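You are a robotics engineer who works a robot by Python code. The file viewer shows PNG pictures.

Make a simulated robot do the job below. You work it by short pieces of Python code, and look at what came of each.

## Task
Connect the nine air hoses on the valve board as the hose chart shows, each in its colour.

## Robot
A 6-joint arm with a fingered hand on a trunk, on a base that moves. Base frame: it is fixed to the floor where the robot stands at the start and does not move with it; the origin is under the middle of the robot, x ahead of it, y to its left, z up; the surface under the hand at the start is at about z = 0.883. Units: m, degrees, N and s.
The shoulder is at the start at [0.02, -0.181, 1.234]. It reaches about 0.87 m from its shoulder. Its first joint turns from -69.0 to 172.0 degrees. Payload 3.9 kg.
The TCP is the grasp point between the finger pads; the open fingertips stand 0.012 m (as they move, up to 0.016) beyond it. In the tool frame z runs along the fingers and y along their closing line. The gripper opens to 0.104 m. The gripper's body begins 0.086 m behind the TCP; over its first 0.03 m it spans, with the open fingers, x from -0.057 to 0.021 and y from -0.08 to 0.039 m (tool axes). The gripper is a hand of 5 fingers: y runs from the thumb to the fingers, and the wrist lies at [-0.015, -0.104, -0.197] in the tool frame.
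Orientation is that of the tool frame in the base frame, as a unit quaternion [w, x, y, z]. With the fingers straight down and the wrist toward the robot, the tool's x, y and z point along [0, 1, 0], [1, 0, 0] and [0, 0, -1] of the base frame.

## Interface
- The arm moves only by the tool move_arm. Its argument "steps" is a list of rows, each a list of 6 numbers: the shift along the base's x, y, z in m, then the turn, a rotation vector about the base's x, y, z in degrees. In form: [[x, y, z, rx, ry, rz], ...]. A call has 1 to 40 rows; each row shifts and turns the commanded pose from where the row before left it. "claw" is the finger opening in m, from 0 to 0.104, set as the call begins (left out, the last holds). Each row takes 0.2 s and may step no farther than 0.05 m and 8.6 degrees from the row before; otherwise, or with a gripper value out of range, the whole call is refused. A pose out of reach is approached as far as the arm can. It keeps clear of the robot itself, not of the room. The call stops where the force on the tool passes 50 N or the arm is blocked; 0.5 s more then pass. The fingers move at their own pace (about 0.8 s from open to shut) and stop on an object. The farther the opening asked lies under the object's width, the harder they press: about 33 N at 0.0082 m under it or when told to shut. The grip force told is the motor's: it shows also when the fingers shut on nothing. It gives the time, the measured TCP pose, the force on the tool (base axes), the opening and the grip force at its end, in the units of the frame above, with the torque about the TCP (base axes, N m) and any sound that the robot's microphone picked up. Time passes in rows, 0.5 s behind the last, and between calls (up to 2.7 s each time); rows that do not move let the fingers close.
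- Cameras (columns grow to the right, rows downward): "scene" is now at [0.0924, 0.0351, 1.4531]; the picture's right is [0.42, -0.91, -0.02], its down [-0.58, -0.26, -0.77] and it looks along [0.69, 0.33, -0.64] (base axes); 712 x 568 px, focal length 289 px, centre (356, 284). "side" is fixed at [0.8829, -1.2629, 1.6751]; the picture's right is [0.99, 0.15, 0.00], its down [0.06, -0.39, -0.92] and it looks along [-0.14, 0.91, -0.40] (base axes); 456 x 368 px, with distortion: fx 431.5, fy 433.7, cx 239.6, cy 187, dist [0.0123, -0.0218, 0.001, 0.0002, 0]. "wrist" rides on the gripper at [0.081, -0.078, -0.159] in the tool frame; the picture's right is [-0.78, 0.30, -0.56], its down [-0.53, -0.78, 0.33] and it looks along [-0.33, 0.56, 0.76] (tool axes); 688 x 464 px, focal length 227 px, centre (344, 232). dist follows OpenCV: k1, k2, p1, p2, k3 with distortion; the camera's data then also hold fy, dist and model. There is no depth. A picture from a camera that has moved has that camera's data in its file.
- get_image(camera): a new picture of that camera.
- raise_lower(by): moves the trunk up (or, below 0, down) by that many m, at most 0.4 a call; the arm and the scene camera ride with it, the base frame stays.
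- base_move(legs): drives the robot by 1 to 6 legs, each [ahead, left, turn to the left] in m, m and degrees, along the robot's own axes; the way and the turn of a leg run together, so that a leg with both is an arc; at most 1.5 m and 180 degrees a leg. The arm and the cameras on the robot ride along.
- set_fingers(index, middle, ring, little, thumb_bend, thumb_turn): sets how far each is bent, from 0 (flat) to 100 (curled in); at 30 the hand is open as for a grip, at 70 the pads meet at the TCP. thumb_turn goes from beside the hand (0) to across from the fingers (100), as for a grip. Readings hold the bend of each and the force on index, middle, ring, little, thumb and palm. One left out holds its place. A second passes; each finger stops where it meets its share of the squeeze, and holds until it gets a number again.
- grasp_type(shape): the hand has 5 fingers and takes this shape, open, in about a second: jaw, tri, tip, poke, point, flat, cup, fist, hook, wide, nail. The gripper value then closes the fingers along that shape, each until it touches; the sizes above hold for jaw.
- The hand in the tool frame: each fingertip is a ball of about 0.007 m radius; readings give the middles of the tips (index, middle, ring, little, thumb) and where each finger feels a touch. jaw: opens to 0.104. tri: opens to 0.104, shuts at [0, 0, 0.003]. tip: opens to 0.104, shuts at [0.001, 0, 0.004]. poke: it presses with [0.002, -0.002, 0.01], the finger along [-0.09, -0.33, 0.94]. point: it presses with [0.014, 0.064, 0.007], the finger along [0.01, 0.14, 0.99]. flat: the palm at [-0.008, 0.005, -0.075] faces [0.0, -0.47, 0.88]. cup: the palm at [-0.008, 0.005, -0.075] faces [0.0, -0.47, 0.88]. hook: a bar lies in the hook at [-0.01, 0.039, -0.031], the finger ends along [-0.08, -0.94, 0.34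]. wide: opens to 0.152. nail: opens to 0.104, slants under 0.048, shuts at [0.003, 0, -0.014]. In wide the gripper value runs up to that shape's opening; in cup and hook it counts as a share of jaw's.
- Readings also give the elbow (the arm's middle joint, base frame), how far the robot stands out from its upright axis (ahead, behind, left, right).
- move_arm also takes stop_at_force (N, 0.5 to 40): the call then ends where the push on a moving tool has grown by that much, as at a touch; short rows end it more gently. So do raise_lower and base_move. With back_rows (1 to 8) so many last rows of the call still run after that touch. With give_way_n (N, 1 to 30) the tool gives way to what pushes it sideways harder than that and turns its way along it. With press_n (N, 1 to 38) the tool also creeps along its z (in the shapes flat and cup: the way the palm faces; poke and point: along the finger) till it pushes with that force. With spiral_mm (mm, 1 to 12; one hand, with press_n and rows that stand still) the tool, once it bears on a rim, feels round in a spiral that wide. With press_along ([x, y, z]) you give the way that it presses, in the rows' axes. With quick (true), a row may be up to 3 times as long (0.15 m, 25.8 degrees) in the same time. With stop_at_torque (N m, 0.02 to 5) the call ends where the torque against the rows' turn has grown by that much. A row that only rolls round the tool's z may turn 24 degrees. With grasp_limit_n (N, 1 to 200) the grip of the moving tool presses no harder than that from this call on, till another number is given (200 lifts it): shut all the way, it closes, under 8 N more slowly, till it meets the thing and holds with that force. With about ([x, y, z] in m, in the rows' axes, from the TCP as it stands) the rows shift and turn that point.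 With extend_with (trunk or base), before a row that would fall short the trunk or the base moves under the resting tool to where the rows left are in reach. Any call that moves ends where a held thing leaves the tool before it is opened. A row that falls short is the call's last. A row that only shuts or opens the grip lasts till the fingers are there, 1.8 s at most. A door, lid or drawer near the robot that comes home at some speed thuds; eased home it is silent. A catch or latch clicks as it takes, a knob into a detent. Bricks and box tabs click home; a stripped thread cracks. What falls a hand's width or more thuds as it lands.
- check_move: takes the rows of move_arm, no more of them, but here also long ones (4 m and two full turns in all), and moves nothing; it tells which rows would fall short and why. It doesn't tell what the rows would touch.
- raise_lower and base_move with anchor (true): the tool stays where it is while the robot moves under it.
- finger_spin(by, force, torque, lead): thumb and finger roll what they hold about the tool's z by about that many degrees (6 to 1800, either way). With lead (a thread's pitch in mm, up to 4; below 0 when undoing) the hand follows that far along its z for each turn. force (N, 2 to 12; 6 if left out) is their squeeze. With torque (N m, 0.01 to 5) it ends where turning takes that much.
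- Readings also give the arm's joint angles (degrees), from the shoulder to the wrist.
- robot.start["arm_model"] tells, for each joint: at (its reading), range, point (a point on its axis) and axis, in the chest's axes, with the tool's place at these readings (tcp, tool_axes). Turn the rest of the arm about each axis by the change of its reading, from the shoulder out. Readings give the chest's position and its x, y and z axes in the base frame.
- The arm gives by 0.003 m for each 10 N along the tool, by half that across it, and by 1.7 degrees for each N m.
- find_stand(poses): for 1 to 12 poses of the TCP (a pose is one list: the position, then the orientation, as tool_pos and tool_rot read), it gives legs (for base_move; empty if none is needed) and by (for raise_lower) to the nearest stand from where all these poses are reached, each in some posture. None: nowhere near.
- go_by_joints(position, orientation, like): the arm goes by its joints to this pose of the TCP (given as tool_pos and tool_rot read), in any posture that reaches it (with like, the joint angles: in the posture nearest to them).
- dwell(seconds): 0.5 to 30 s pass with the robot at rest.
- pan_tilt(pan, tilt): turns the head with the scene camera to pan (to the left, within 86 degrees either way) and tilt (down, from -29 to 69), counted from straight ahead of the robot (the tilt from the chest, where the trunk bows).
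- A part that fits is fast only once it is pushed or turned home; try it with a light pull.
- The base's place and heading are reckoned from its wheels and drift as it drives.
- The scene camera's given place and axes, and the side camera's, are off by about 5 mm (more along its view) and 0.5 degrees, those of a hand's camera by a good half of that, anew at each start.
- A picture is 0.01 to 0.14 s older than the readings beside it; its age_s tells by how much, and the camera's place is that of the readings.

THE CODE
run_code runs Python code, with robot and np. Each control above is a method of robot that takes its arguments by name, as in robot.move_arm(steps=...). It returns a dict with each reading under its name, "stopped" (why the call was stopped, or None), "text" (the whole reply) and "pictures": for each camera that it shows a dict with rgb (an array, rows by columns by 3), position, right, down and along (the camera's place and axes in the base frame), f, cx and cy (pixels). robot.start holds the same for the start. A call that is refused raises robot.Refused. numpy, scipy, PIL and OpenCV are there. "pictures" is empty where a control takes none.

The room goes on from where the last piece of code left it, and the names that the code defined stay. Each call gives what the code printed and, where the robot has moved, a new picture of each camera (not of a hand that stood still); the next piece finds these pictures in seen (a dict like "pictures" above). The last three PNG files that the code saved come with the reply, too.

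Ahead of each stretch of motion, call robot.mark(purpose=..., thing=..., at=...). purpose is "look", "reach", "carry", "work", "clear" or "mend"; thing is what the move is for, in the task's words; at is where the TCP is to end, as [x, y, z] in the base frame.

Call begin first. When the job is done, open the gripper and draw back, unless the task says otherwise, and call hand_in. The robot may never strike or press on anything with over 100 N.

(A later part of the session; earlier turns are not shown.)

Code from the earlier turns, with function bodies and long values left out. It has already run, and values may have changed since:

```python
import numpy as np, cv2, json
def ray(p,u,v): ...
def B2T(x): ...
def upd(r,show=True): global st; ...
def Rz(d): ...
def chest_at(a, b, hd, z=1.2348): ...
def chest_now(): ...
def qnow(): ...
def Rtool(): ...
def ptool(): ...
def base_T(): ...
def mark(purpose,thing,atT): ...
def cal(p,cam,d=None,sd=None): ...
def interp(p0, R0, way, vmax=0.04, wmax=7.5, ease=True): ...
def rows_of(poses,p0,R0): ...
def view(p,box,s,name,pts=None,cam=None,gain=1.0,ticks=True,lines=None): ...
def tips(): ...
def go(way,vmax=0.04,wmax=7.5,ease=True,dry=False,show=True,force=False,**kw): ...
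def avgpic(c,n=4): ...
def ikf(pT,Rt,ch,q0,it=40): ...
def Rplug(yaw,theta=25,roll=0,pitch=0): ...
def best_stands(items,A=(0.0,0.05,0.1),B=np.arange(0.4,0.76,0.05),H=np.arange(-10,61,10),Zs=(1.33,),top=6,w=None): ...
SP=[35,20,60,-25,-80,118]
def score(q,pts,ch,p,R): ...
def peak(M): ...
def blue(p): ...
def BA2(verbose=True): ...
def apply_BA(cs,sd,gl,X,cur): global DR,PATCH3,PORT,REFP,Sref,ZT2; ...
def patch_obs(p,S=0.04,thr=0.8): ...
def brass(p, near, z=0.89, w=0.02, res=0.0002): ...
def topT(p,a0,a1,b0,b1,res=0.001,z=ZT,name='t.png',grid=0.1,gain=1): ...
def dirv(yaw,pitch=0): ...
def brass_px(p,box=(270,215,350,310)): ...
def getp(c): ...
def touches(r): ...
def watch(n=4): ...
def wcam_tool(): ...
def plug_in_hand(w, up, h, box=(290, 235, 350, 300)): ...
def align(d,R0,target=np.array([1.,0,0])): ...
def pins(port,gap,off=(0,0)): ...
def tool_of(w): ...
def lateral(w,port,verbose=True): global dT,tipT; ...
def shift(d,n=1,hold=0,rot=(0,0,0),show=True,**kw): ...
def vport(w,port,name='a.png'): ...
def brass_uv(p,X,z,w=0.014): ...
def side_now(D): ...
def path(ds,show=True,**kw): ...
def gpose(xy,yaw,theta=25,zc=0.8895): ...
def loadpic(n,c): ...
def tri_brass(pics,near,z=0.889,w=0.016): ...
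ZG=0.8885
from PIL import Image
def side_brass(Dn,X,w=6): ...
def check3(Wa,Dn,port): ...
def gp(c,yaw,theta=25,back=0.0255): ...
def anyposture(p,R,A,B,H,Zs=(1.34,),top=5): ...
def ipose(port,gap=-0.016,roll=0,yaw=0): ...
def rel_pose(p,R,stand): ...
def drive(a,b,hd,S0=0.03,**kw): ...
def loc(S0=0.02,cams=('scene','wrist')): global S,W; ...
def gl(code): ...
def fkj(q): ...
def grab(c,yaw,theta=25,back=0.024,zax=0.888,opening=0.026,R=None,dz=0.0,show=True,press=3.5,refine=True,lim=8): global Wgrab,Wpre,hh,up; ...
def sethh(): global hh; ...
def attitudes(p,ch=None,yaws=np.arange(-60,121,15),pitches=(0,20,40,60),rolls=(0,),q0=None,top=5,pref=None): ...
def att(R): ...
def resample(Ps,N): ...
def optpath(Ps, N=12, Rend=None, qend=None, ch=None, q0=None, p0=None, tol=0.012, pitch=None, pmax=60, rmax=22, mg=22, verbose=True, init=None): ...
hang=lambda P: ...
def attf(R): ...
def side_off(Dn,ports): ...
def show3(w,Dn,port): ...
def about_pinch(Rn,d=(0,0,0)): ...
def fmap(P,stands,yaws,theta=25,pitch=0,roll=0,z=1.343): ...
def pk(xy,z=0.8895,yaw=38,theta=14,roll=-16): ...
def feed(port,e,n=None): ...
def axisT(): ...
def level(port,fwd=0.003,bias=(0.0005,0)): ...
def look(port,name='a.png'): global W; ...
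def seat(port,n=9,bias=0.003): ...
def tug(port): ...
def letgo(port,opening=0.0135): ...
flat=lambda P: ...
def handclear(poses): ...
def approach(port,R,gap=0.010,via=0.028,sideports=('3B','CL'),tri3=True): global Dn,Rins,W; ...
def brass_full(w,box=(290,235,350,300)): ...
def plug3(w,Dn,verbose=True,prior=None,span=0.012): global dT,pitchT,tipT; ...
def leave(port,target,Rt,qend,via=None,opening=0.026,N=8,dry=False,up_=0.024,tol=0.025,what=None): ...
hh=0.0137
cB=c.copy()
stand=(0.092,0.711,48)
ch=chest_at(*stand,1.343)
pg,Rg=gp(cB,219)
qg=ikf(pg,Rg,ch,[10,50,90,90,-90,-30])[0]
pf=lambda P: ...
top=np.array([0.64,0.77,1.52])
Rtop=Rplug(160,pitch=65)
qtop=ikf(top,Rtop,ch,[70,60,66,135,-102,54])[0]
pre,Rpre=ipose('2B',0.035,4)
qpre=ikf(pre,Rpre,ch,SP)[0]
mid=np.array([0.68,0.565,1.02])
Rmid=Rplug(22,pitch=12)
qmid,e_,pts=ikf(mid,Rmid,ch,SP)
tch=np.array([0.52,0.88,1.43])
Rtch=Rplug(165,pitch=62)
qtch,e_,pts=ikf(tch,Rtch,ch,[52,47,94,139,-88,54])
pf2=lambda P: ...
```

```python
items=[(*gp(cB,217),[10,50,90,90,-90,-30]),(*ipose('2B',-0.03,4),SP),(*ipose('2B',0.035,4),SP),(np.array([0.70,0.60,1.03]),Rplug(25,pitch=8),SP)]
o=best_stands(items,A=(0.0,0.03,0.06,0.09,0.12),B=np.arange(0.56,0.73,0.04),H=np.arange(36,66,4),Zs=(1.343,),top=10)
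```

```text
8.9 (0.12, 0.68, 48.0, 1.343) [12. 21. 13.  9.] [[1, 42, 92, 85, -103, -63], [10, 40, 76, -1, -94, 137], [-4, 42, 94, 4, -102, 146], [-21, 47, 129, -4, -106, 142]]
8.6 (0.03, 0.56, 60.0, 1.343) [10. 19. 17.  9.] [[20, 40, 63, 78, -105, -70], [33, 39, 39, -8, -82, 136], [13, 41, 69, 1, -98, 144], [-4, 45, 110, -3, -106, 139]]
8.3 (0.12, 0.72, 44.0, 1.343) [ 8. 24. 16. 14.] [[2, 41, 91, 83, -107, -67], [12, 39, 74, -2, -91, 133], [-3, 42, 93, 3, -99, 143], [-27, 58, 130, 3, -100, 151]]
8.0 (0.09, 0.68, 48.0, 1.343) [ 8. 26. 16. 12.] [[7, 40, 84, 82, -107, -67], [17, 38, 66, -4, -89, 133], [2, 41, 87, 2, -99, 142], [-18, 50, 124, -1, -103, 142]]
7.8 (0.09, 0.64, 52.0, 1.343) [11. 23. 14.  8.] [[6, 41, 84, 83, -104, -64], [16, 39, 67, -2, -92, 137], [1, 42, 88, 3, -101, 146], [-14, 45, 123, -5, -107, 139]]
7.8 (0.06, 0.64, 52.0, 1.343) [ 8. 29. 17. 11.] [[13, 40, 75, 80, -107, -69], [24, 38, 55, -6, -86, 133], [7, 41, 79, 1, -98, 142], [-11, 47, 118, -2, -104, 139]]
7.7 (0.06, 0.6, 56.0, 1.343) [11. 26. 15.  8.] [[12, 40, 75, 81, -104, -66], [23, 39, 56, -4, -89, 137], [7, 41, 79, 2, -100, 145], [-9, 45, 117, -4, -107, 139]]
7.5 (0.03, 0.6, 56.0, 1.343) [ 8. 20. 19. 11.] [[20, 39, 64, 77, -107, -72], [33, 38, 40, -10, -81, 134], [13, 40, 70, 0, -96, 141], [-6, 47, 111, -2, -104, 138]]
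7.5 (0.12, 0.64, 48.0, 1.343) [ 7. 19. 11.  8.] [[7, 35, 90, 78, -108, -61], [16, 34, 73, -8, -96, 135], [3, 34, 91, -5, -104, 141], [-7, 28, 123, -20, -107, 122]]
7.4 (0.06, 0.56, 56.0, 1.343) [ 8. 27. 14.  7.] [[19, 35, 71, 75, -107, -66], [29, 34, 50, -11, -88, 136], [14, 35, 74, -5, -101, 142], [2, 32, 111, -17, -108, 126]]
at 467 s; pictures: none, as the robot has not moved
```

```python
st2=(0.092,0.711,35);ch2=chest_at(*st2,1.343)
Qr=Rz(-13);b0=np.array([0.092,0.711,0])
tch=np.array([0.50,0.90,1.43]);Rtch=Rplug(165,pitch=62);qtch,e_,pts=ikf(tch,Rtch,ch,[52,47,94,139,-88,54]);p2=b0+Qr@(tch-b0);print(qtch.round(),p2)
mid=np.array([0.70,0.57,1.02]);Rmid=Rplug(20,pitch=8);qmid,e_,pts=ikf(mid,Rmid,ch2,SP);print(qmid.round(),e_,score(qmid,pts,ch2,mid,Rmid))
pf2=lambda P: float(np.clip((P[2]-1.05)/0.30*60,5,60))
way,Q=optpath([[0.56,0.74,1.35],[0.61,0.65,1.22],[0.65,0.60,1.10],mid],N=18,ch=ch2,q0=qtch,p0=p2,Rend=Rmid,qend=qmid,pitch=pf2,tol=0.012,rmax=35,wp=25)
```

```text
[ 43.  54. 110. 132. -71.  57.] [0.5321 0.8034 1.43  ]
[ -0.  27. 114. -19. -97. 115.] 5.213761639156244e-05 17.53706733468306
[0.54  0.787 1.409] [153  60   1] [ 41  56 107 135 -74  52] off 0.001 clr 0.3
[0.547 0.77  1.387] [154  58   3] [ 40  59 105 137 -78  48] off 0.0 clr 0.31
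[0.554 0.753 1.366] [155  56   4] [ 38  61 102 138 -82  44] off 0.0 clr 0.31
[0.562 0.737 1.345] [155  53   6] [ 36  63 100 138 -85  40] off 0.001 clr 0.32
[0.571 0.721 1.323] [155  50   8] [ 34  65  99 137 -87  38] off 0.0 clr 0.33
[0.579 0.706 1.301] [153  46  11] [ 32  66  98 134 -90  36] off 0.0 clr 0.33
[0.588 0.691 1.279] [150  41  16] [ 30  68  99 130 -92  36] off 0.001 clr 0.34
[0.596 0.676 1.257] [145  35  21] [ 29  70 100 124 -93  39] off 0.001 clr 0.34
[0.605 0.663 1.234] [137  27  28] [ 27  72 103 117 -94  44] off 0.003 clr 0.35
[0.614 0.65  1.211] [124  17  33] [ 24  73 107 108 -95  51] off 0.004 clr 0.35
[0.624 0.641 1.186] [107   4  35] [ 20  74 112  97 -95  62] off 0.006 clr 0.35
[0.636 0.636 1.16 ] [89 -6 33] [ 15  74 118  85 -94  76] off 0.012 clr 0.35
[0.65  0.634 1.135] [ 74 -10  25] [  9  72 124  69 -94  90] off 0.023 clr 0.33
[0.661 0.624 1.109] [ 63 -10  16] [  1  69 129  51 -94 102] off 0.024 clr 0.3
[0.668 0.606 1.084] [54 -7  8] [ -5  62 131  32 -96 109] off 0.015 clr 0.27
[0.677 0.591 1.063] [44 -1  4] [ -8  52 129  15 -96 113] off 0.007 clr 0.24
[0.69  0.578 1.042] [33  5  2] [ -6  39 123  -2 -96 114] off 0.004 clr 0.21
[0.7  0.57 1.02] [20  8  0] [  0  27 114 -19 -97 115] off 0.0 clr 0.16
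at 467 s; pictures: none, as the robot has not moved
```

```python
mark('reach','plug of the black hose for 2B',gp(cB,219)[0])
drive(0.094,0.711,48,S0=0.02)
ch=chest_now();pg,Rg=gp(cB,219);pa=pg+[0,0,0.04];qa,e_,_=ikf(pa,Rg,ch,[10,50,90,90,-90,-30]);print(qa.round(),e_,qnow())
way,Q=optpath([(ptool()+pa)/2+[0,0,0.035],pa],N=10,Rend=Rg,qend=qa,pitch=lambda P:0,tol=0.02,rmax=25)
go(way,dry=True)
```

```text
t 468.7 stop None T [0.5475 0.7386 0.9275] F [-0.1704 -0.2664 -0.5   ] M [ 0.0388 -0.0098  0.01  ] gap 0.0 gf 0.1 ff [0.1, 0.0, 0.1, 0.0, 0.0, 0.0] q [-35.0, 19.1, 0.0, 127.7, -19.8, -46.5, 61.3]
drift [-27.8   0.8] -2.12 n 42 rms 0.4 base [ 0.088  0.714 47.775]
[   4.   49.   90.   91. -107.  -64.] 0.0001267177216459687 [-35.   19.1 127.7 -19.8 -46.5  61.3]
[0.548 0.75  0.923] [112  -6  -4] [-33  35 128   6 -51  60] off 0.024 clr 0.15
[0.548 0.747 0.922] [121  -6   7] [-29  49 127  30 -55  56] off 0.033 clr 0.18
[0.55  0.735 0.93 ] [130  -6  17] [-25  60 125  50 -59  47] off 0.028 clr 0.21
[0.553 0.718 0.941] [140  -6  23] [-21  65 122  66 -64  35] off 0.018 clr 0.23
[0.556 0.703 0.948] [151  -4  25] [-17  67 117  77 -69  19] off 0.007 clr 0.24
[0.557 0.692 0.945] [165  -1  23] [-13  65 113  84 -74   3] off 0.002 clr 0.24
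[0.559 0.685 0.938] [178   1  19] [ -9  61 108  88 -80 -14] off 0.001 clr 0.25
[0.561 0.678 0.93 ] [-169    1   13] [ -5  57 103  90 -87 -31] off 0.002 clr 0.27
[0.563 0.672 0.921] [-156    1    7] [ -1  53  97  91 -96 -48] off 0.003 clr 0.28
[0.562 0.664 0.915] [-141    0    0] [   4   49   90   91 -107  -64] off 0.0 clr 0.26
rows 20 err 0.0 qmin [ -34.   22.   90.  -15. -107.  -64.] qmax [  4.  66. 128.  92. -48.  61.] qend [   4.   49.   90.   91. -107.  -64.] step 12.0 elbow minz 1.07 wrist max a,b 0.703 0.646
    hand a<=0.671 (end 0.671) z>=0.925 b<=0.775 | cam a<=0.623
at 469 s; pictures: scene, wrist, side
```

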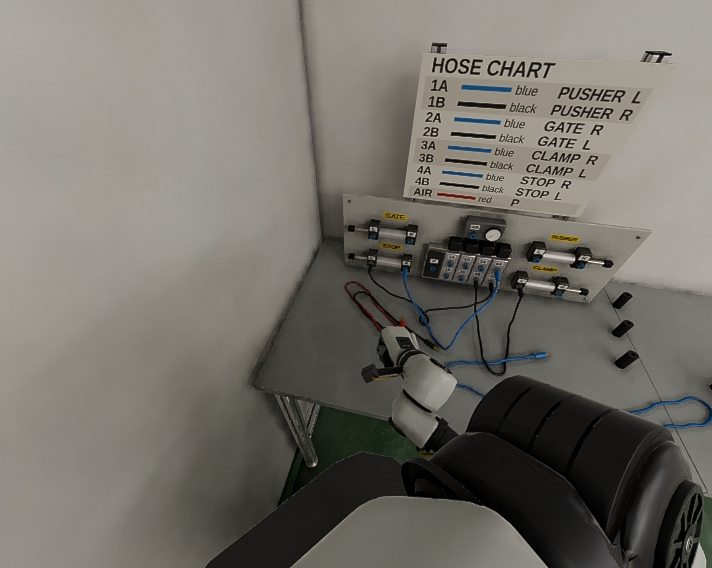

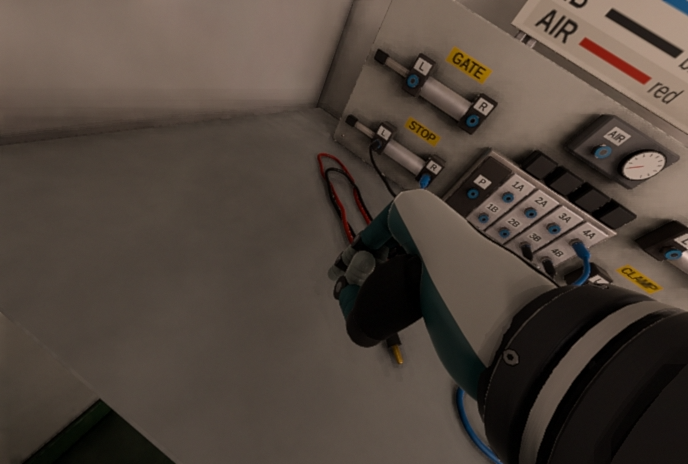

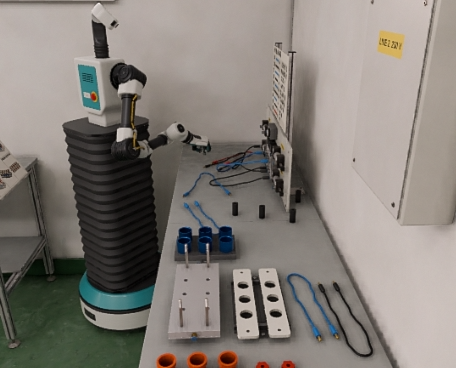

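```python
upd(robot.grasp_type(shape='nail'),False)
way=[(p+[0,0,0.008 if k<9 else 0],R) for k,(p,R) in enumerate(way)]
go(way,claw=0.026,wmax=8.4)
W=cal(avgpic('wrist',2),'wrist');c,ang,sz=brass(W,cB,z=0.887,w=0.014);print(c,ang+180,sz)
topT(W,0.50,0.64,0.60,0.74,0.0002,z=0.887,name='t2.png',gain=2,grid=0.02)
```

```text
rows 18 err 0.0 qmin [ -34.   23.   90.  -14. -107.  -64.] qmax [  4.  69. 129.  93. -48.  62.] qend [   4.   49.   90.   91. -107.  -64.] step 14.0 elbow minz 1.071 wrist max a,b 0.703 0.646
    hand a<=0.671 (end 0.671) z>=0.925 b<=0.775 | cam a<=0.623
t 474.5 stop None T [0.5617 0.6643 0.9143] F [-0.5319  0.3422  1.    ] M [-0.0074 -0.0291  0.03  ] gap 0.026 gf 0.1 ff [0.0, 0.0, 0.0, 0.1, 0.0, 0.0] q [2.6, 49.8, 0.0, 92.2, 92.3, -105.7, -63.5]
{"joints allow a turn about the tool's z of": [150.0, -10.0]}
[0.5475 0.6496] 221.1632826724935 [0.0065 0.0152]
at 475 s; pictures: scene, wrist, side, t2.png
```

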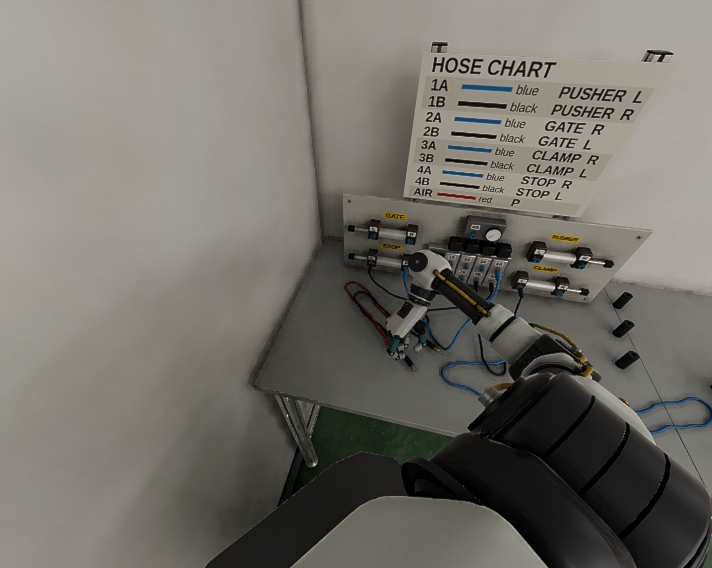

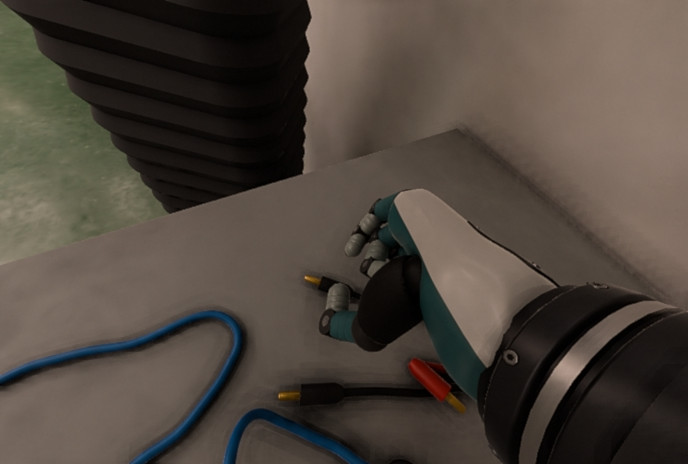

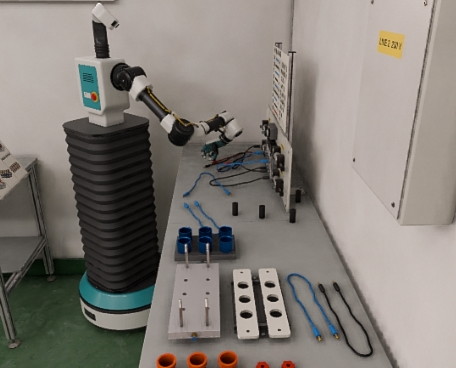

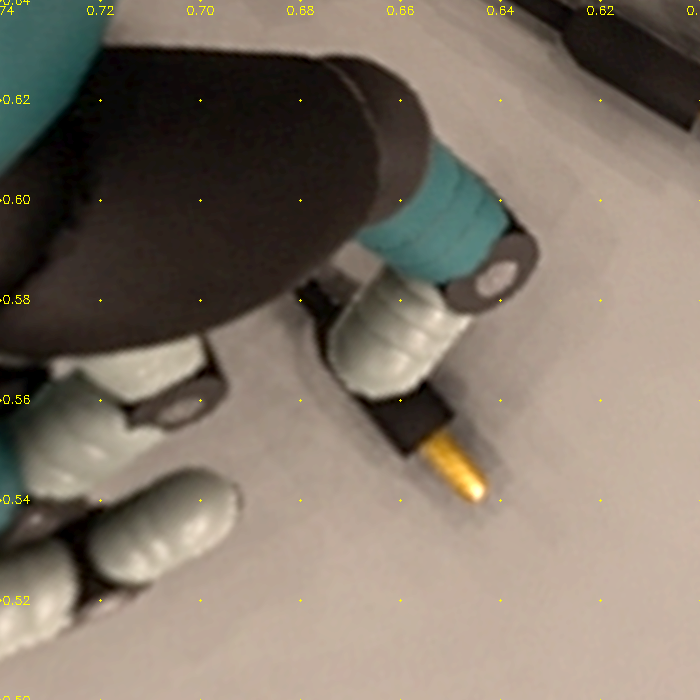

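```python
grab(c,220.5,back=0.026,zax=0.887)
```

```text
refined [0.5487 0.6497] 220.5 [0.0067 0.015 ] shift [0.0012 0.0001]
t 477.7 stop stopped in row 4: the force on the tool changed by as much as was asked; the commanded pose now lies on the row's line, as far along as the tool got T [0.5661 0.6657 0.879 ] F [-0.3154 -0.0227  0.6   ] M [ 0.0313 -0.039   0.02  ] gap 0.026 gf 0.0 ff [0.1, 0.0, 0.0, 1.3, 0.0, 0.0] q [5.7, 43.6, 0.0, 84.9, 84.6, -108.3, -69.7]
{'touch': [None, None, None, [-0.0421, 0.0074, -0.041], None], "joints allow a turn about the tool's z of": [160.0, 0.0], 'stopped in row 4': "the force on the tool changed by as much as was asked; the commanded pose now lies on the row's line, as far along as the tool got"}
t 480.2 stop None T [0.5647 0.6659 0.8782] F [ 0.7731 -0.6102  2.7   ] M [ 0.0581 -0.0148  0.02  ] gap 0.0068 gf 8.0 ff [8.1, 0.1, 0.0, 0.1, 9.5, 0.0] q [5.8, 43.3, 0.0, 84.6, 84.1, -108.4, -69.9]
{'mean force': [-0.15, -0.3, 2.7], 'touch': [[0.0058, 0.0053, -0.008], None, None, None, [0.0052, -0.0074, -0.01]], "joints allow a turn about the tool's z of": [160.0, 0.0]}
tips [[0.5611 0.6745 0.8919]
 [0.5766 0.6584 0.8929]] [[0.5598, 0.6687, 0.8879], None, None, None, [0.5691, 0.6599, 0.8894]]
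hh 0.0093 (array([313.1, 261.2]), np.float64(19.9), array([ 7.3, 18.1]))
at 481 s; pictures: scene, wrist, side, a.png
```

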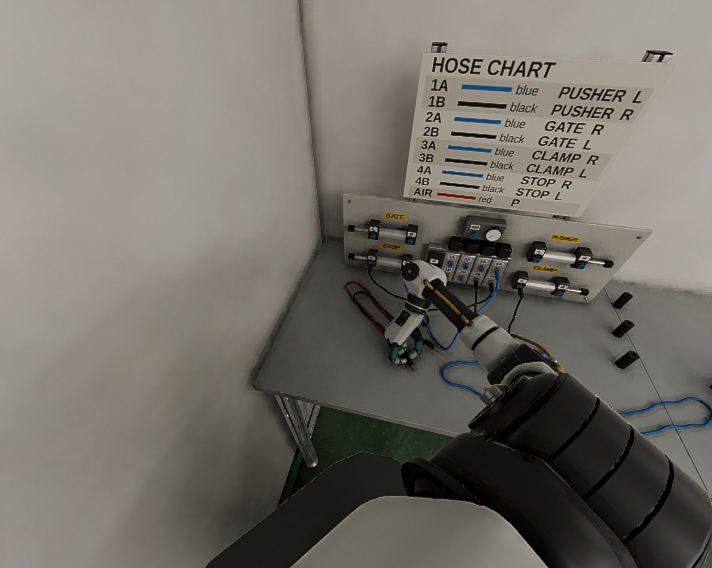

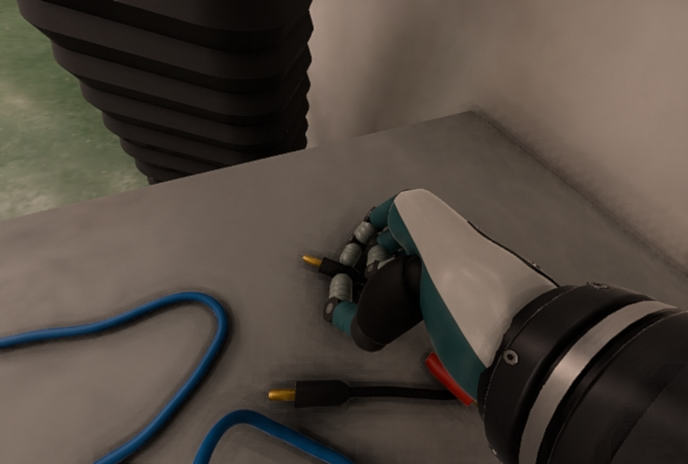

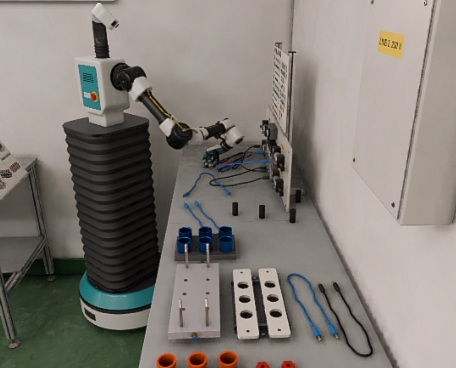

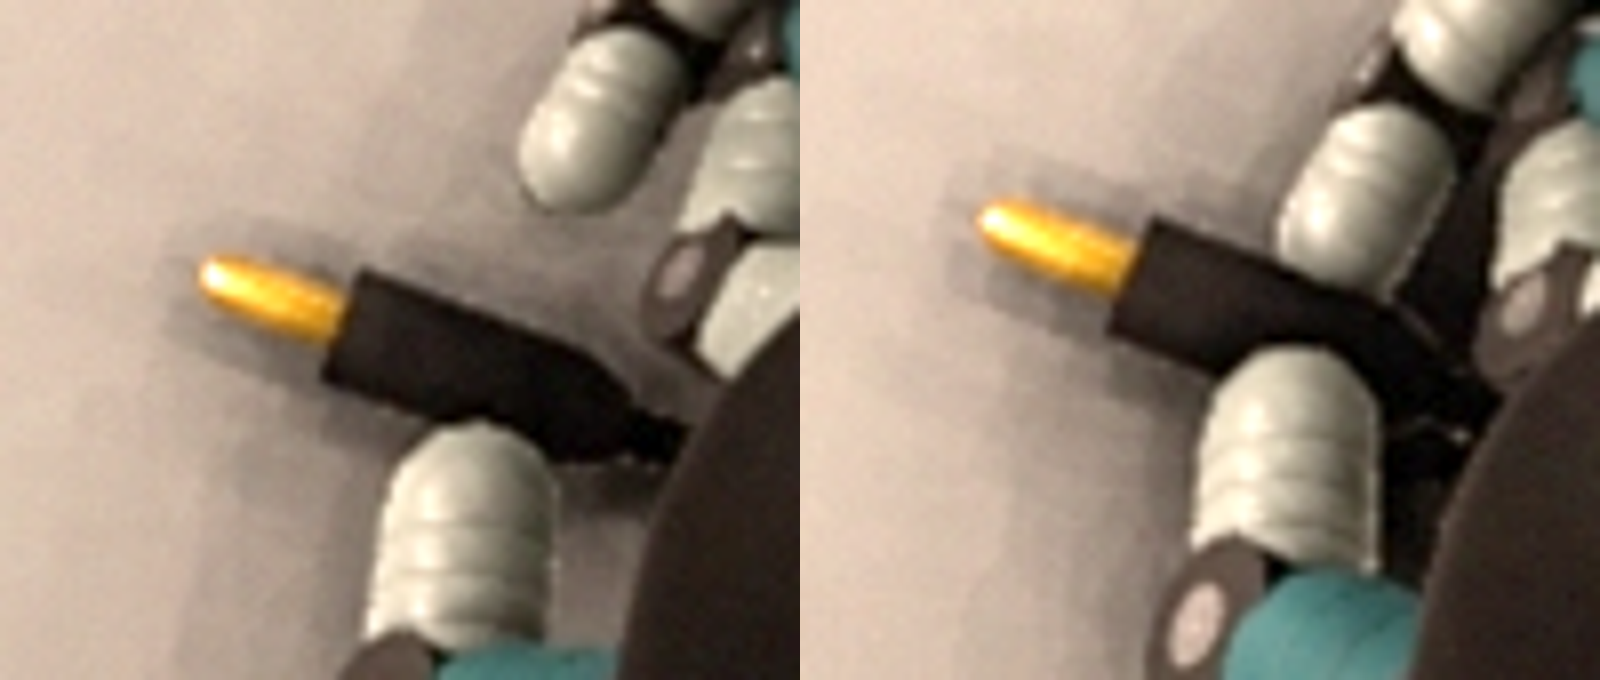

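```python
print(ZG)
mark('mend','deeper pinch on the black plug',ptool()-[0,0,0.004])
Rn=Rplug(221,19);p,R=about_pinch(Rn,d=(0,0,0.001))
r=upd(robot.move_arm(steps=rows_of(interp(ptool(),Rtool(),[(p,R)],vmax=0.002,wmax=2,ease=False),ptool(),Rtool()),claw=0.024))
r=path([[0,0,-0.0015]]*5,stop_at_force=3.5);print(tips()[[0,4]])
r=path([[0,0,0]]*5,claw=0,grasp_limit_n=8,press_n=3.5,press_along=[0,0,-1]);print(tips()[[0,4]],touches(r))
W=getp('wrist');view(W,(280,230,380,315),8,'a.png',gain=2.5)
```

```text
0.8885
t 481.8 stop None T [0.5645 0.6666 0.8767] F [-0.9668  0.6597 -0.5   ] M [-0.0074 -0.0291 -0.03  ] gap 0.0241 gf 0.0 ff [0.0, 0.1, 0.1, 0.0, 0.1, 0.0] q [0.7, 46.8, 0.0, 90.6, 86.3, -101.1, -71.6]
{"joints allow a turn about the tool's z of": [170.0, -10.0]}
t 483.3 stop stopped in row 5: the force on the tool changed by as much as was asked; the commanded pose now lies on the row's line, as far along as the tool got T [0.5655 0.6672 0.8737] F [ 0.169  -0.1464  1.    ] M [-0.0194  0.0049  0.01  ] gap 0.0241 gf 0.0 ff [0.7, 0.1, 0.1, 0.1, 1.0, 0.1] q [1.1, 46.2, 0.0, 90.0, 85.7, -101.3, -72.1]
{'touch': [[-0.0026, 0.0142, -0.0081], None, None, None, [-0.0019, -0.0221, -0.0072]], "joints allow a turn about the tool's z of": [170.0, -10.0], 'stopped in row 5': "the force on the tool changed by as much as was asked; the commanded pose now lies on the row's line, as far along as the tool got"}
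[[0.5539 0.6827 0.8876]
 [0.5805 0.6542 0.8877]]
t 485.4 stop None T [0.5654 0.6672 0.8732] F [-0.7504  0.2948  3.5   ] M [ 0.0315  0.0023 -0.02  ] gap 0.0092 gf 8.1 ff [9.5, 0.1, 0.1, 0.0, 7.3, 0.1] q [1.2, 46.1, 0.0, 89.7, 85.7, -101.4, -72.3]
{'mean force': [-0.67, 0.05, 3.28], 'touch': [[0.0017, 0.008, -0.0105], None, None, None, [0.0033, -0.008, -0.0152]], "joints allow a turn about the tool's z of": [170.0, -10.0]}
[[0.5595 0.6769 0.8869]
 [0.5758 0.6598 0.8891]] [[0.5615, 0.6745, 0.8837], None, None, None, [0.572, 0.6624, 0.8887]]
at 485 s; pictures: scene, wrist, side, a.png
```

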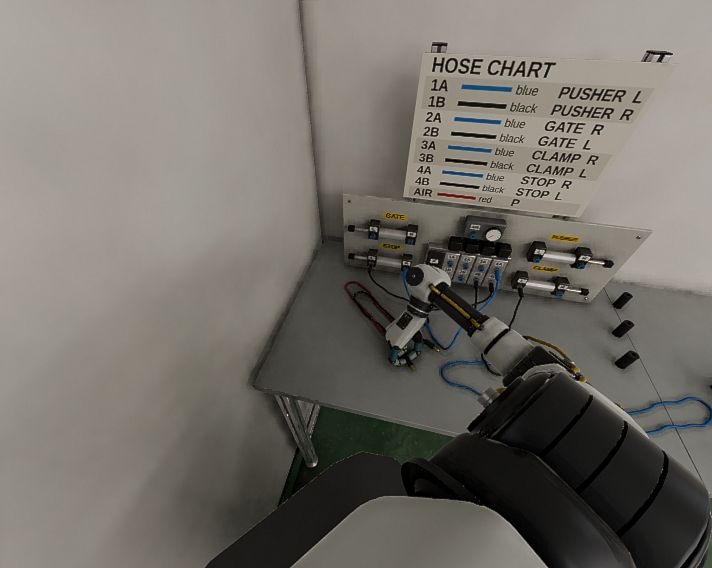

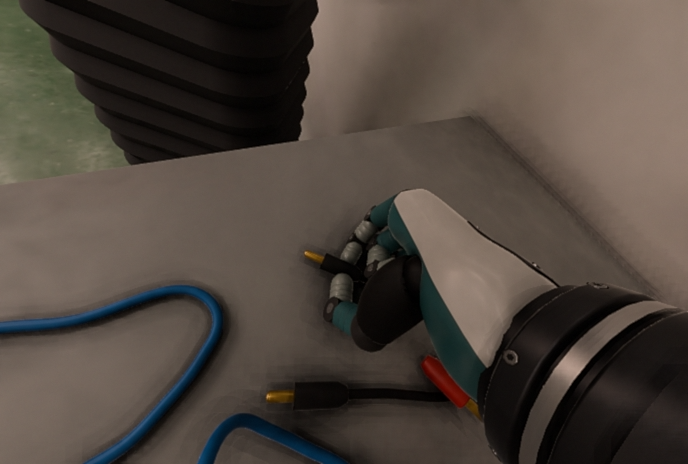

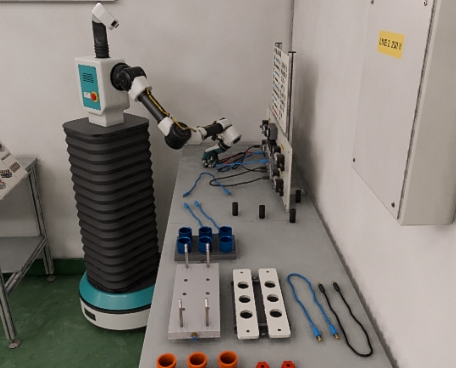

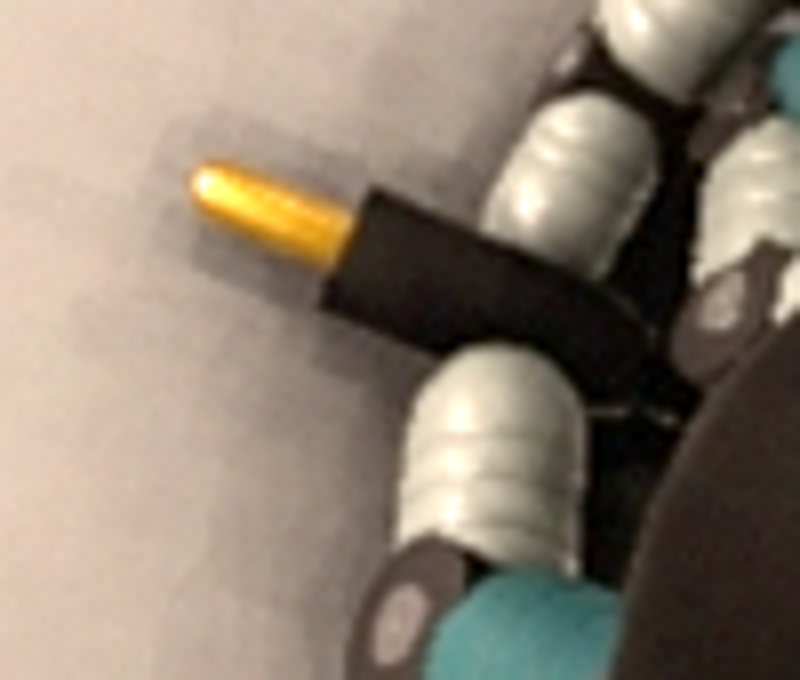

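```python
sethh();print(hh)
ch=chest_now()
top=np.array([0.64,0.77,1.52]);Rtop=Rplug(160,pitch=65);qtop=ikf(top,Rtop,ch,[70,60,66,135,-102,54])[0]
pf=lambda P: float(np.clip((P[2]-0.90)/0.28*65,-5,65))
p1=ptool()+[0,0,0.018];q1=ikf(p1,Rtool(),ch,qnow())[0]
wayL,Q=optpath([[0.585,0.685,1.0],[0.63,0.73,1.2],top],N=14,q0=q1,p0=p1,Rend=Rtop,qend=qtop,pitch=pf,tol=0.02,rmax=20,wp=20)
mark('carry','black hose to 2B',ipose('2B',0.03,4)[0])
go([(p1,Rtool(),0.009)]+wayL[:7],vmax=0.035)
S=getp('scene');D=side_now(avgpic('side',3));view(D,(150,50,300,200),6,'a.png',gain=1.3)
```

```text
0.01269816116292354
[0.575 0.676 0.932] [-155    2   -2] [  2  55  88 101 -97 -56] off 0.004 clr 0.28
[0.583 0.683 0.978] [-169   13   -2] [  3  60  86 113 -94 -41] off 0.003 clr 0.3
[0.591 0.692 1.024] [180  24  -1] [  5  64  83 123 -93 -28] off 0.002 clr 0.32
[0.6   0.701 1.068] [171  34   2] [  7  67  80 131 -93 -17] off 0.001 clr 0.32
[0.611 0.712 1.112] [166  43   5] [  9  68  78 137 -93  -6] off 0.002 clr 0.33
[0.621 0.723 1.156] [163  49   7] [ 13  69  77 141 -94   4] off 0.003 clr 0.34
[0.63  0.732 1.2  ] [162  53   8] [ 18  70  76 143 -94  12] off 0.003 clr 0.34
[0.634 0.741 1.245] [161  55   9] [ 23  71  77 144 -94  19] off 0.006 clr 0.34
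[0.637 0.748 1.291] [161  56   9] [ 29  71  78 144 -95  26] off 0.008 clr 0.35
[0.638 0.753 1.337] [160  57   8] [ 36  71  78 144 -95  32] off 0.007 clr 0.35
[0.639 0.758 1.384] [159  58   6] [ 43  70  78 143 -94  38] off 0.006 clr 0.35
[0.64  0.762 1.431] [159  61   3] [ 51  67  77 141 -95  44] off 0.005 clr 0.35
[0.642 0.766 1.476] [159  63   1] [ 59  64  74 138 -96  50] off 0.004 clr 0.34
[0.64 0.77 1.52] [160  65   0] [ 69  59  71 135 -98  56] off 0.0 clr 0.34
rows 17 err 0.0 qmin [   2.   46.   76.   86. -102.  -73.] qmax [ 18.  70.  91. 143. -94.  12.] qend [ 18.  70.  76. 143. -94.  12.] step 7.0 elbow minz 1.112 wrist max a,b 0.785 0.64
    hand a<=0.743 (end 0.743) z>=0.887 b<=0.780 | cam a<=0.763
t 490.0 stop None T [0.631  0.7314 1.1971] F [-0.3133  0.3896 -1.5   ] M [ 0.034  0.012 -0.01 ] gap 0.0061 gf 7.5 ff [7.0, 0.0, 0.1, 0.1, 6.2, 0.0] q [15.9, 71.4, 0.0, 77.8, 144.7, -92.6, 11.2]
{'touch': [[0.0015, 0.0056, -0.0108], None, None, None, [0.0024, -0.008, -0.0118]], "joints allow a turn about the tool's z of": [50.0, -50.0]}
at 491 s; pictures: scene, wrist, side, a.png
```

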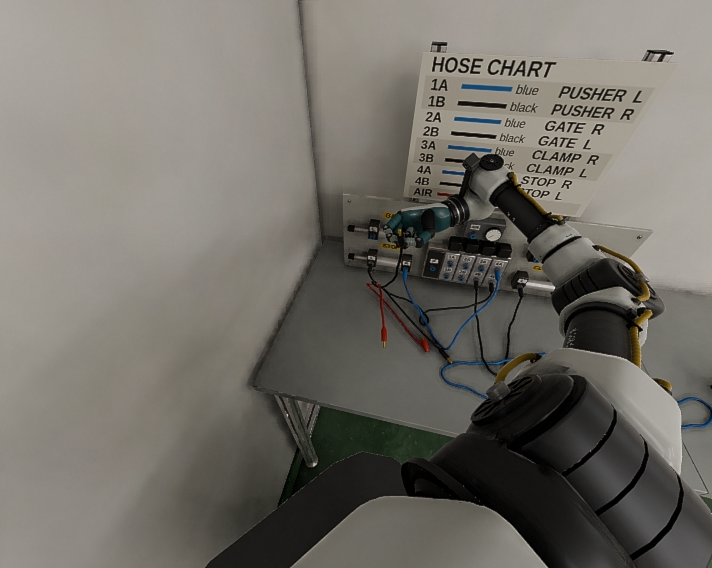

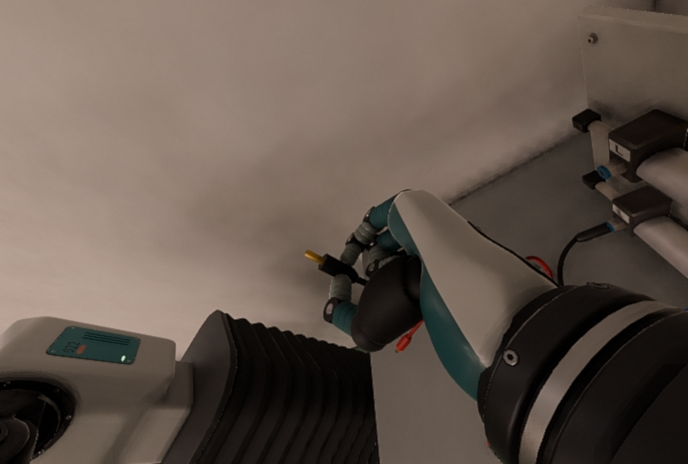

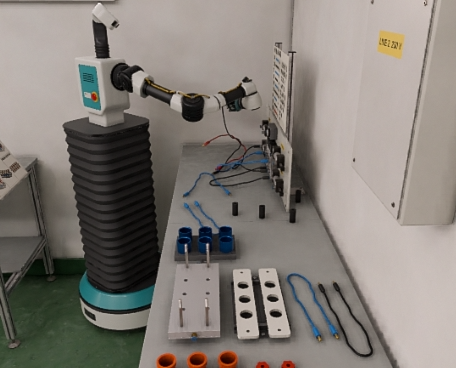

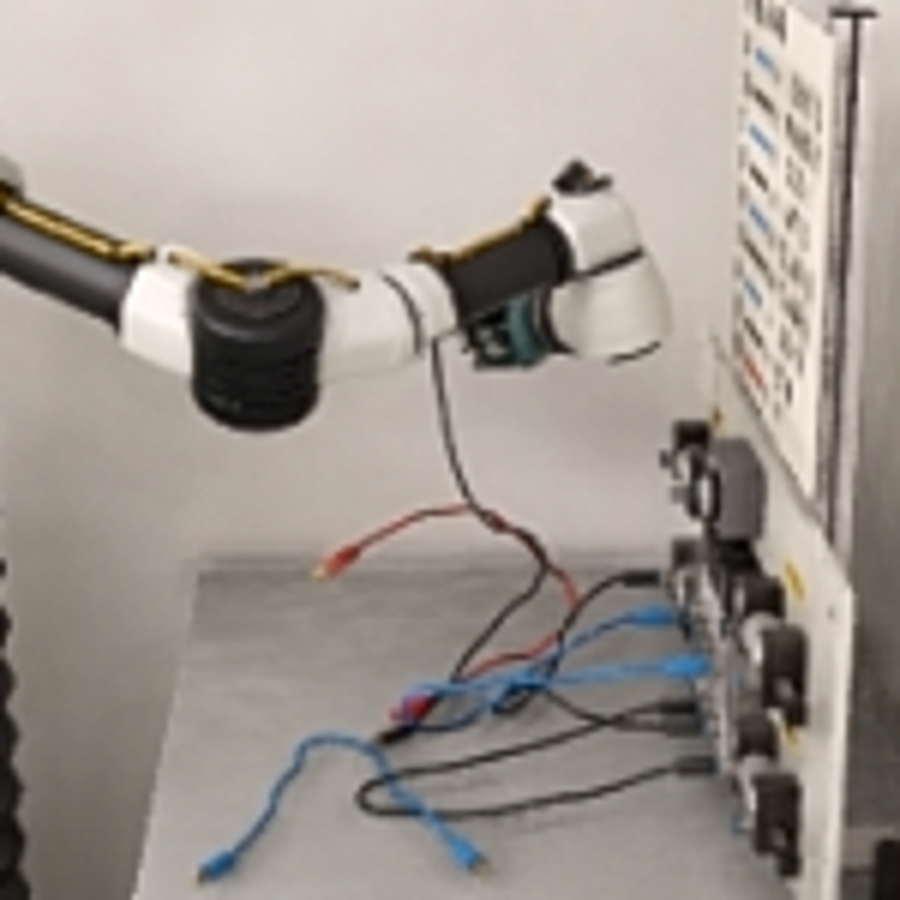

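```python
go(wayL[7:],vmax=0.035)
S=getp('scene');D=side_now(avgpic('side',3));view(D,(150,20,300,200),5,'a.png',gain=1.3)
```

```text
rows 11 err 0.0 qmin [ 18.  60.  72. 135. -97.  13.] qmax [ 68.  72.  79. 145. -93.  56.] qend [ 68.  60.  72. 135. -97.  56.] step 7.0 elbow minz 1.246 wrist max a,b 0.79 0.604
    hand a<=0.751 (end 0.749) z>=1.156 b<=0.813 | cam a<=0.783
t 493.2 stop None T [0.6387 0.7706 1.5221] F [-0.6288  0.367  -0.3   ] M [ 0.0293  0.0338 -0.05  ] gap 0.0062 gf 8.0 ff [6.7, 0.0, 0.0, 0.0, 6.2, 0.0] q [68.5, 59.5, 0.0, 72.9, 135.1, -97.6, 56.7]
{'touch': [[0.0024, 0.0056, -0.0114], None, None, None, [0.0029, -0.0078, -0.0111]], "joints allow a turn about the tool's z of": [20.0, -60.0]}
at 496 s; pictures: scene, wrist, side, a.png
```

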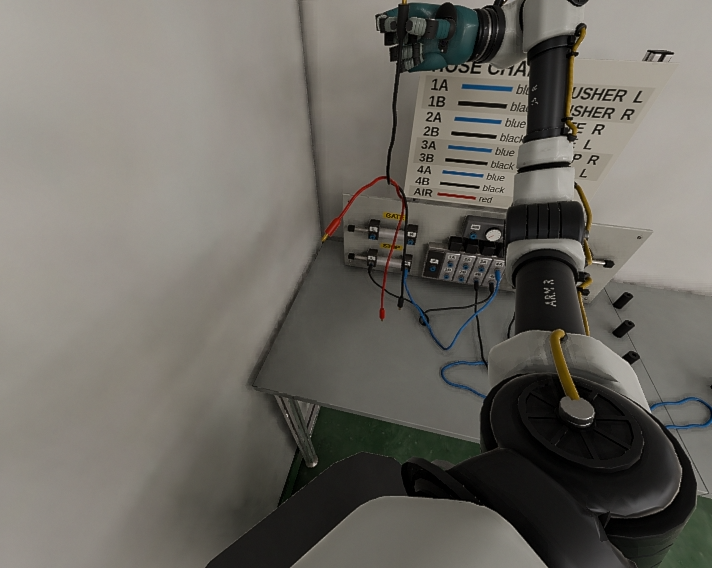

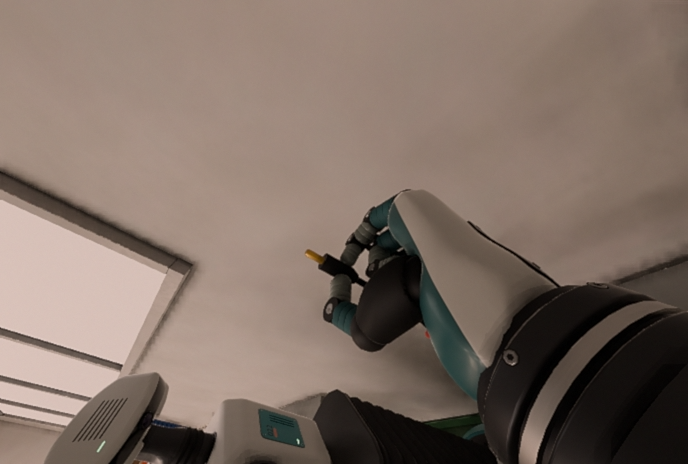

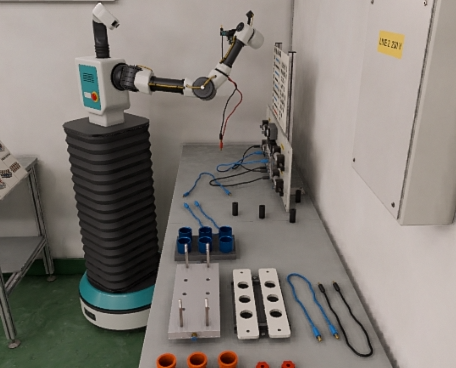

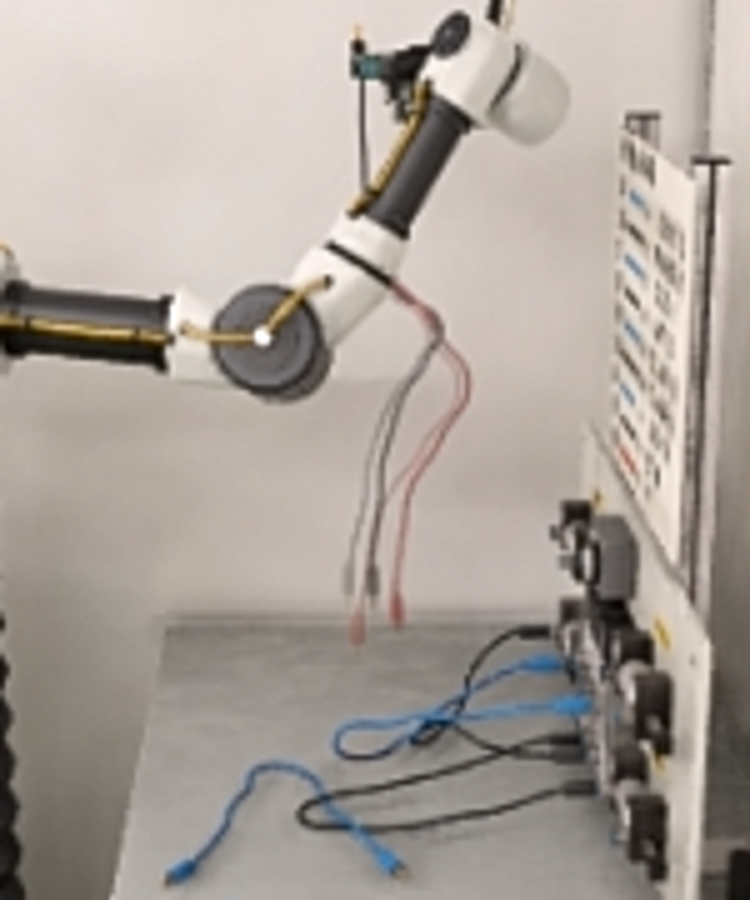

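```python
S=getp('scene');D=side_now(robot.get_image(camera='side')['pictures']['side'])
a=view(S,(310,140,430,330),5,None,gain=1.4);b=view(S,(365,160,425,255),10,None,gain=1.6)
Image.fromarray(np.hstack([a,b])).save('a.png');view(D,(190,60,280,170),8,'b.png',gain=1.3)
```

```text
at 499 s; pictures: a.png, b.png
```

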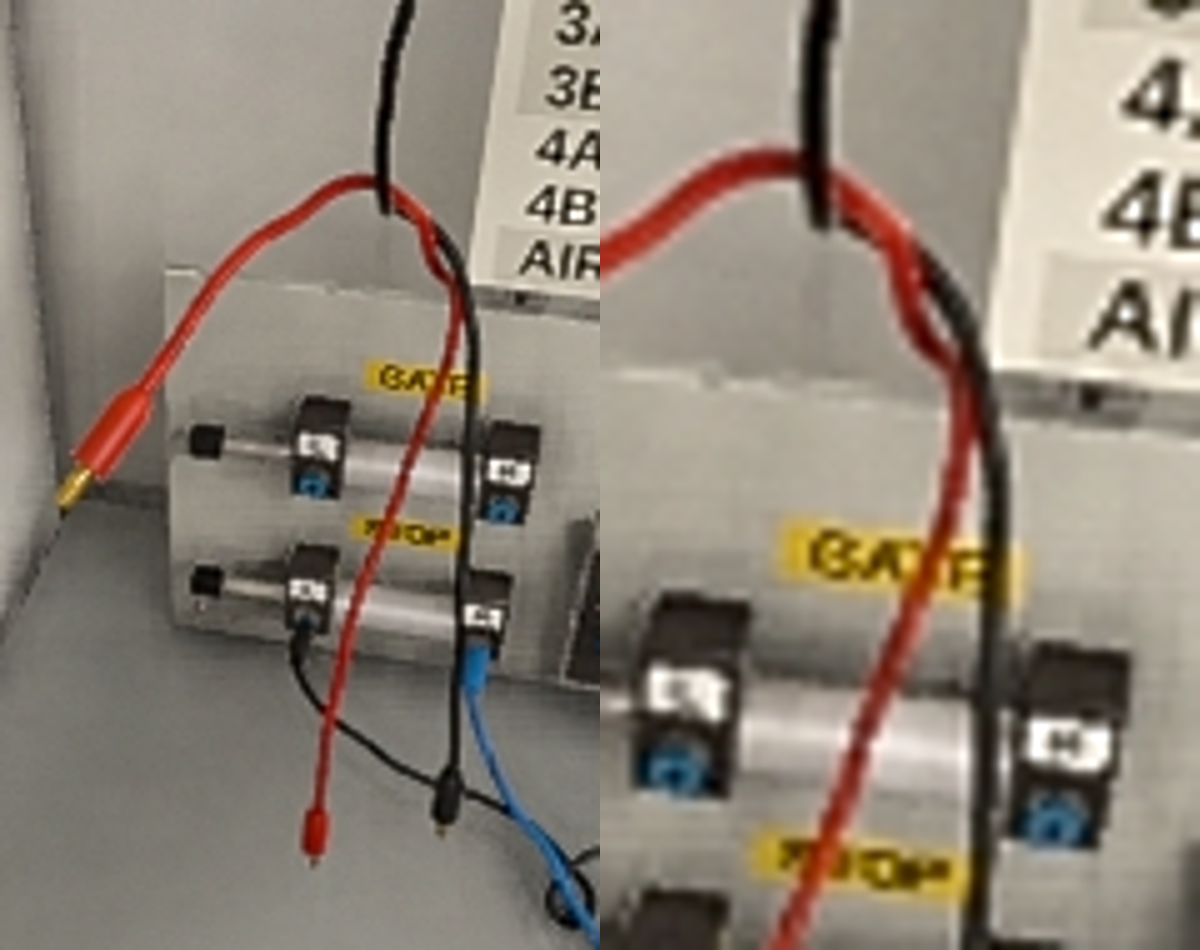

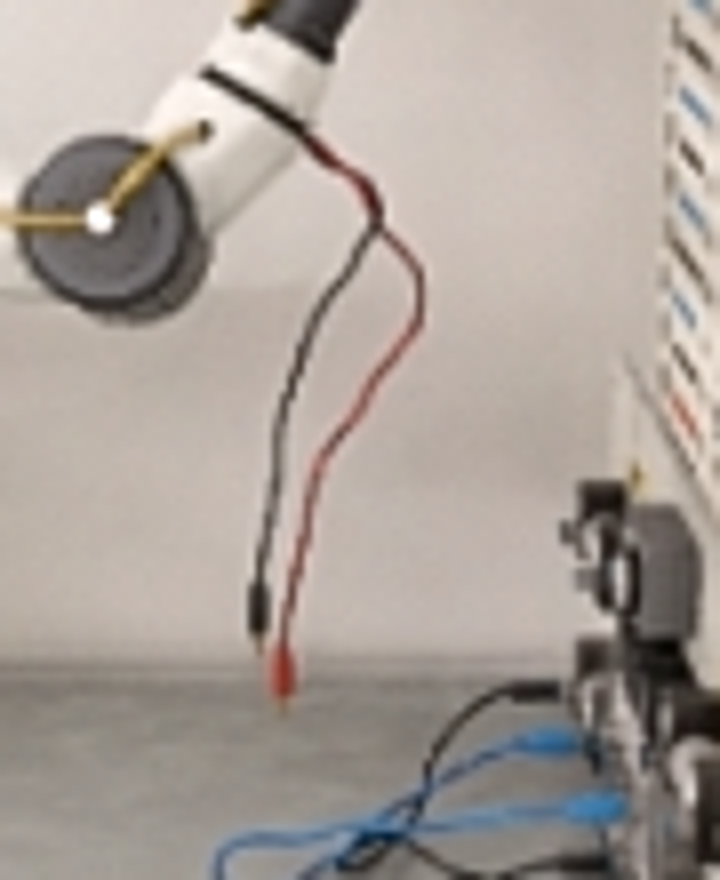

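```python
def tri2(p1,u1,p2,u2):
    o1,d1=ray(p1,*u1);o2,d2=ray(p2,*u2);A=np.stack([d1,-d2],1);t=np.linalg.lstsq(A,o2-o1,rcond=None)[0];x1=o1+t[0]*d1;x2=o2+t[1]*d2
    return B2T((x1+x2)/2),np.linalg.norm(x1-x2)
print(tri2(S,(398.2,306.5),D,(222.5,141.3)),tri2(S,(372.6,312.5),D,(225,149)),tri2(S,(402,193),D,(237,87)))
ch=chest_now();st2=(0.090,0.713,35);ch2=chest_at(*st2,1.343);b0=np.array([*base_T()[:2],0]);Qr=Rz(35-base_T()[2])
for tch in ([0.50,0.86,1.50],[0.50,0.84,1.45],[0.51,0.85,1.42]):
    tch=np.array(tch);Rtch=Rplug(165,pitch=62);qtch,e_,pts=ikf(tch,Rtch,ch,[52,47,94,139,-88,54]);print(qtch.round(),e_,score(qtch,pts,ch,tch,Rtch),b0+Qr@(tch-b0))
```

```text
(array([0.6415, 0.7117, 1.0037]), np.float64(0.0014712803148464676)) (array([0.6565, 0.7763, 0.9412]), np.float64(0.0010275391016726263)) (array([0.7176, 0.7425, 1.2704]), np.float64(0.006844829199064494))
[ 54.  57. 106. 135. -75.  64.] 1.836277673524389e-05 28.867000265962474 [0.5221 0.7653 1.5   ]
[ 41.  69. 108. 148. -68.  50.] 9.443510824995548e-05 16.10721098118978 [0.5177 0.7458 1.45  ]
[ 38.  66. 107. 146. -69.  46.] 8.878192287797775e-05 18.124106452996443 [0.5297 0.7533 1.42  ]
at 499 s; pictures: none, as the robot has not moved
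```

```python
for hd in (35,38):
  st2=(0.088,0.714,hd);ch2=chest_at(*st2,1.343)
  for P in ([0.475,0.90,1.48],[0.50,0.87,1.45],[0.52,0.835,1.40]):
    attitudes(np.array(P),ch2,yaws=np.arange(130,190,10),pitches=(55,65),q0=[52,47,94,139,-88,54],top=4)
st2=(0.088,0.714,36);ch2=chest_at(*st2,1.343);Qr=Rz(36-base_T()[2]);Pw=b0+Qr.T@(np.array([0.485,0.89,1.50])-b0);print(Pw)
attitudes(Pw,ch,yaws=np.arange(140,200,10),pitches=(55,65),q0=[52,47,94,139,-88,54],top=4)
```

```text
[0.48 0.9  1.48] [(34, 160, 65, 0, [55, 25, 110, 112, -81, 74]), (27, 150, 55, 0, [58, 26, 117, 100, -85, 79]), (26, 170, 65, 0, [59, 21, 101, 118, -89, 69]), (25, 160, 55, 0, [61, 23, 108, 108, -90, 72])]
[0.5  0.87 1.45] [(35, 160, 65, 0, [51, 33, 108, 120, -80, 66]), (29, 150, 55, 0, [52, 36, 115, 109, -80, 71]), (27, 150, 65, 0, [46, 39, 117, 114, -69, 72]), (27, 160, 55, 0, [56, 31, 106, 115, -88, 65])]
[0.52 0.84 1.4 ] [(35, 160, 65, 0, [43, 42, 106, 129, -78, 55]), (30, 150, 55, 0, [43, 48, 114, 120, -73, 59]), (29, 150, 65, 0, [37, 50, 115, 127, -64, 57]), (29, 160, 55, 0, [48, 40, 105, 123, -86, 55])]
[0.48 0.9  1.48] [(32, 160, 65, 0, [54, 31, 112, 114, -77, 74]), (29, 170, 65, 0, [58, 27, 103, 121, -86, 69]), (28, 160, 55, 0, [60, 29, 110, 111, -87, 72]), (25, 150, 55, 0, [56, 33, 119, 103, -81, 80])]
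[0.5  0.87 1.45] [(35, 160, 65, 0, [49, 40, 109, 124, -75, 65]), (30, 160, 55, 0, [55, 38, 108, 118, -85, 65]), (28, 170, 65, 0, [54, 34, 100, 128, -87, 62]), (27, 150, 55, 0, [50, 44, 117, 113, -75, 71])]
[0.52 0.84 1.4 ] [(34, 160, 55, 0, [45, 48, 107, 128, -81, 53]), (30, 160, 65, 0, [40, 50, 107, 134, -74, 52]), (28, 150, 55, 0, [39, 57, 116, 126, -67, 55]), (28, 150, 65, 0, [33, 60, 115, 135, -58, 52])]
[0.4407 0.9673 1.5   ]
[0.44 0.97 1.5 ] [(34, 170, 65, 0, [59, 27, 108, 111, -81, 76]), (29, 160, 55, 0, [62, 28, 115, 99, -86, 81]), (27, 180, 65, 0, [63, 23, 98, 118, -88, 70]), (27, 160, 65, 0, [55, 30, 117, 102, -75, 84])]
at 499 s; pictures: none, as the robot has not moved
```

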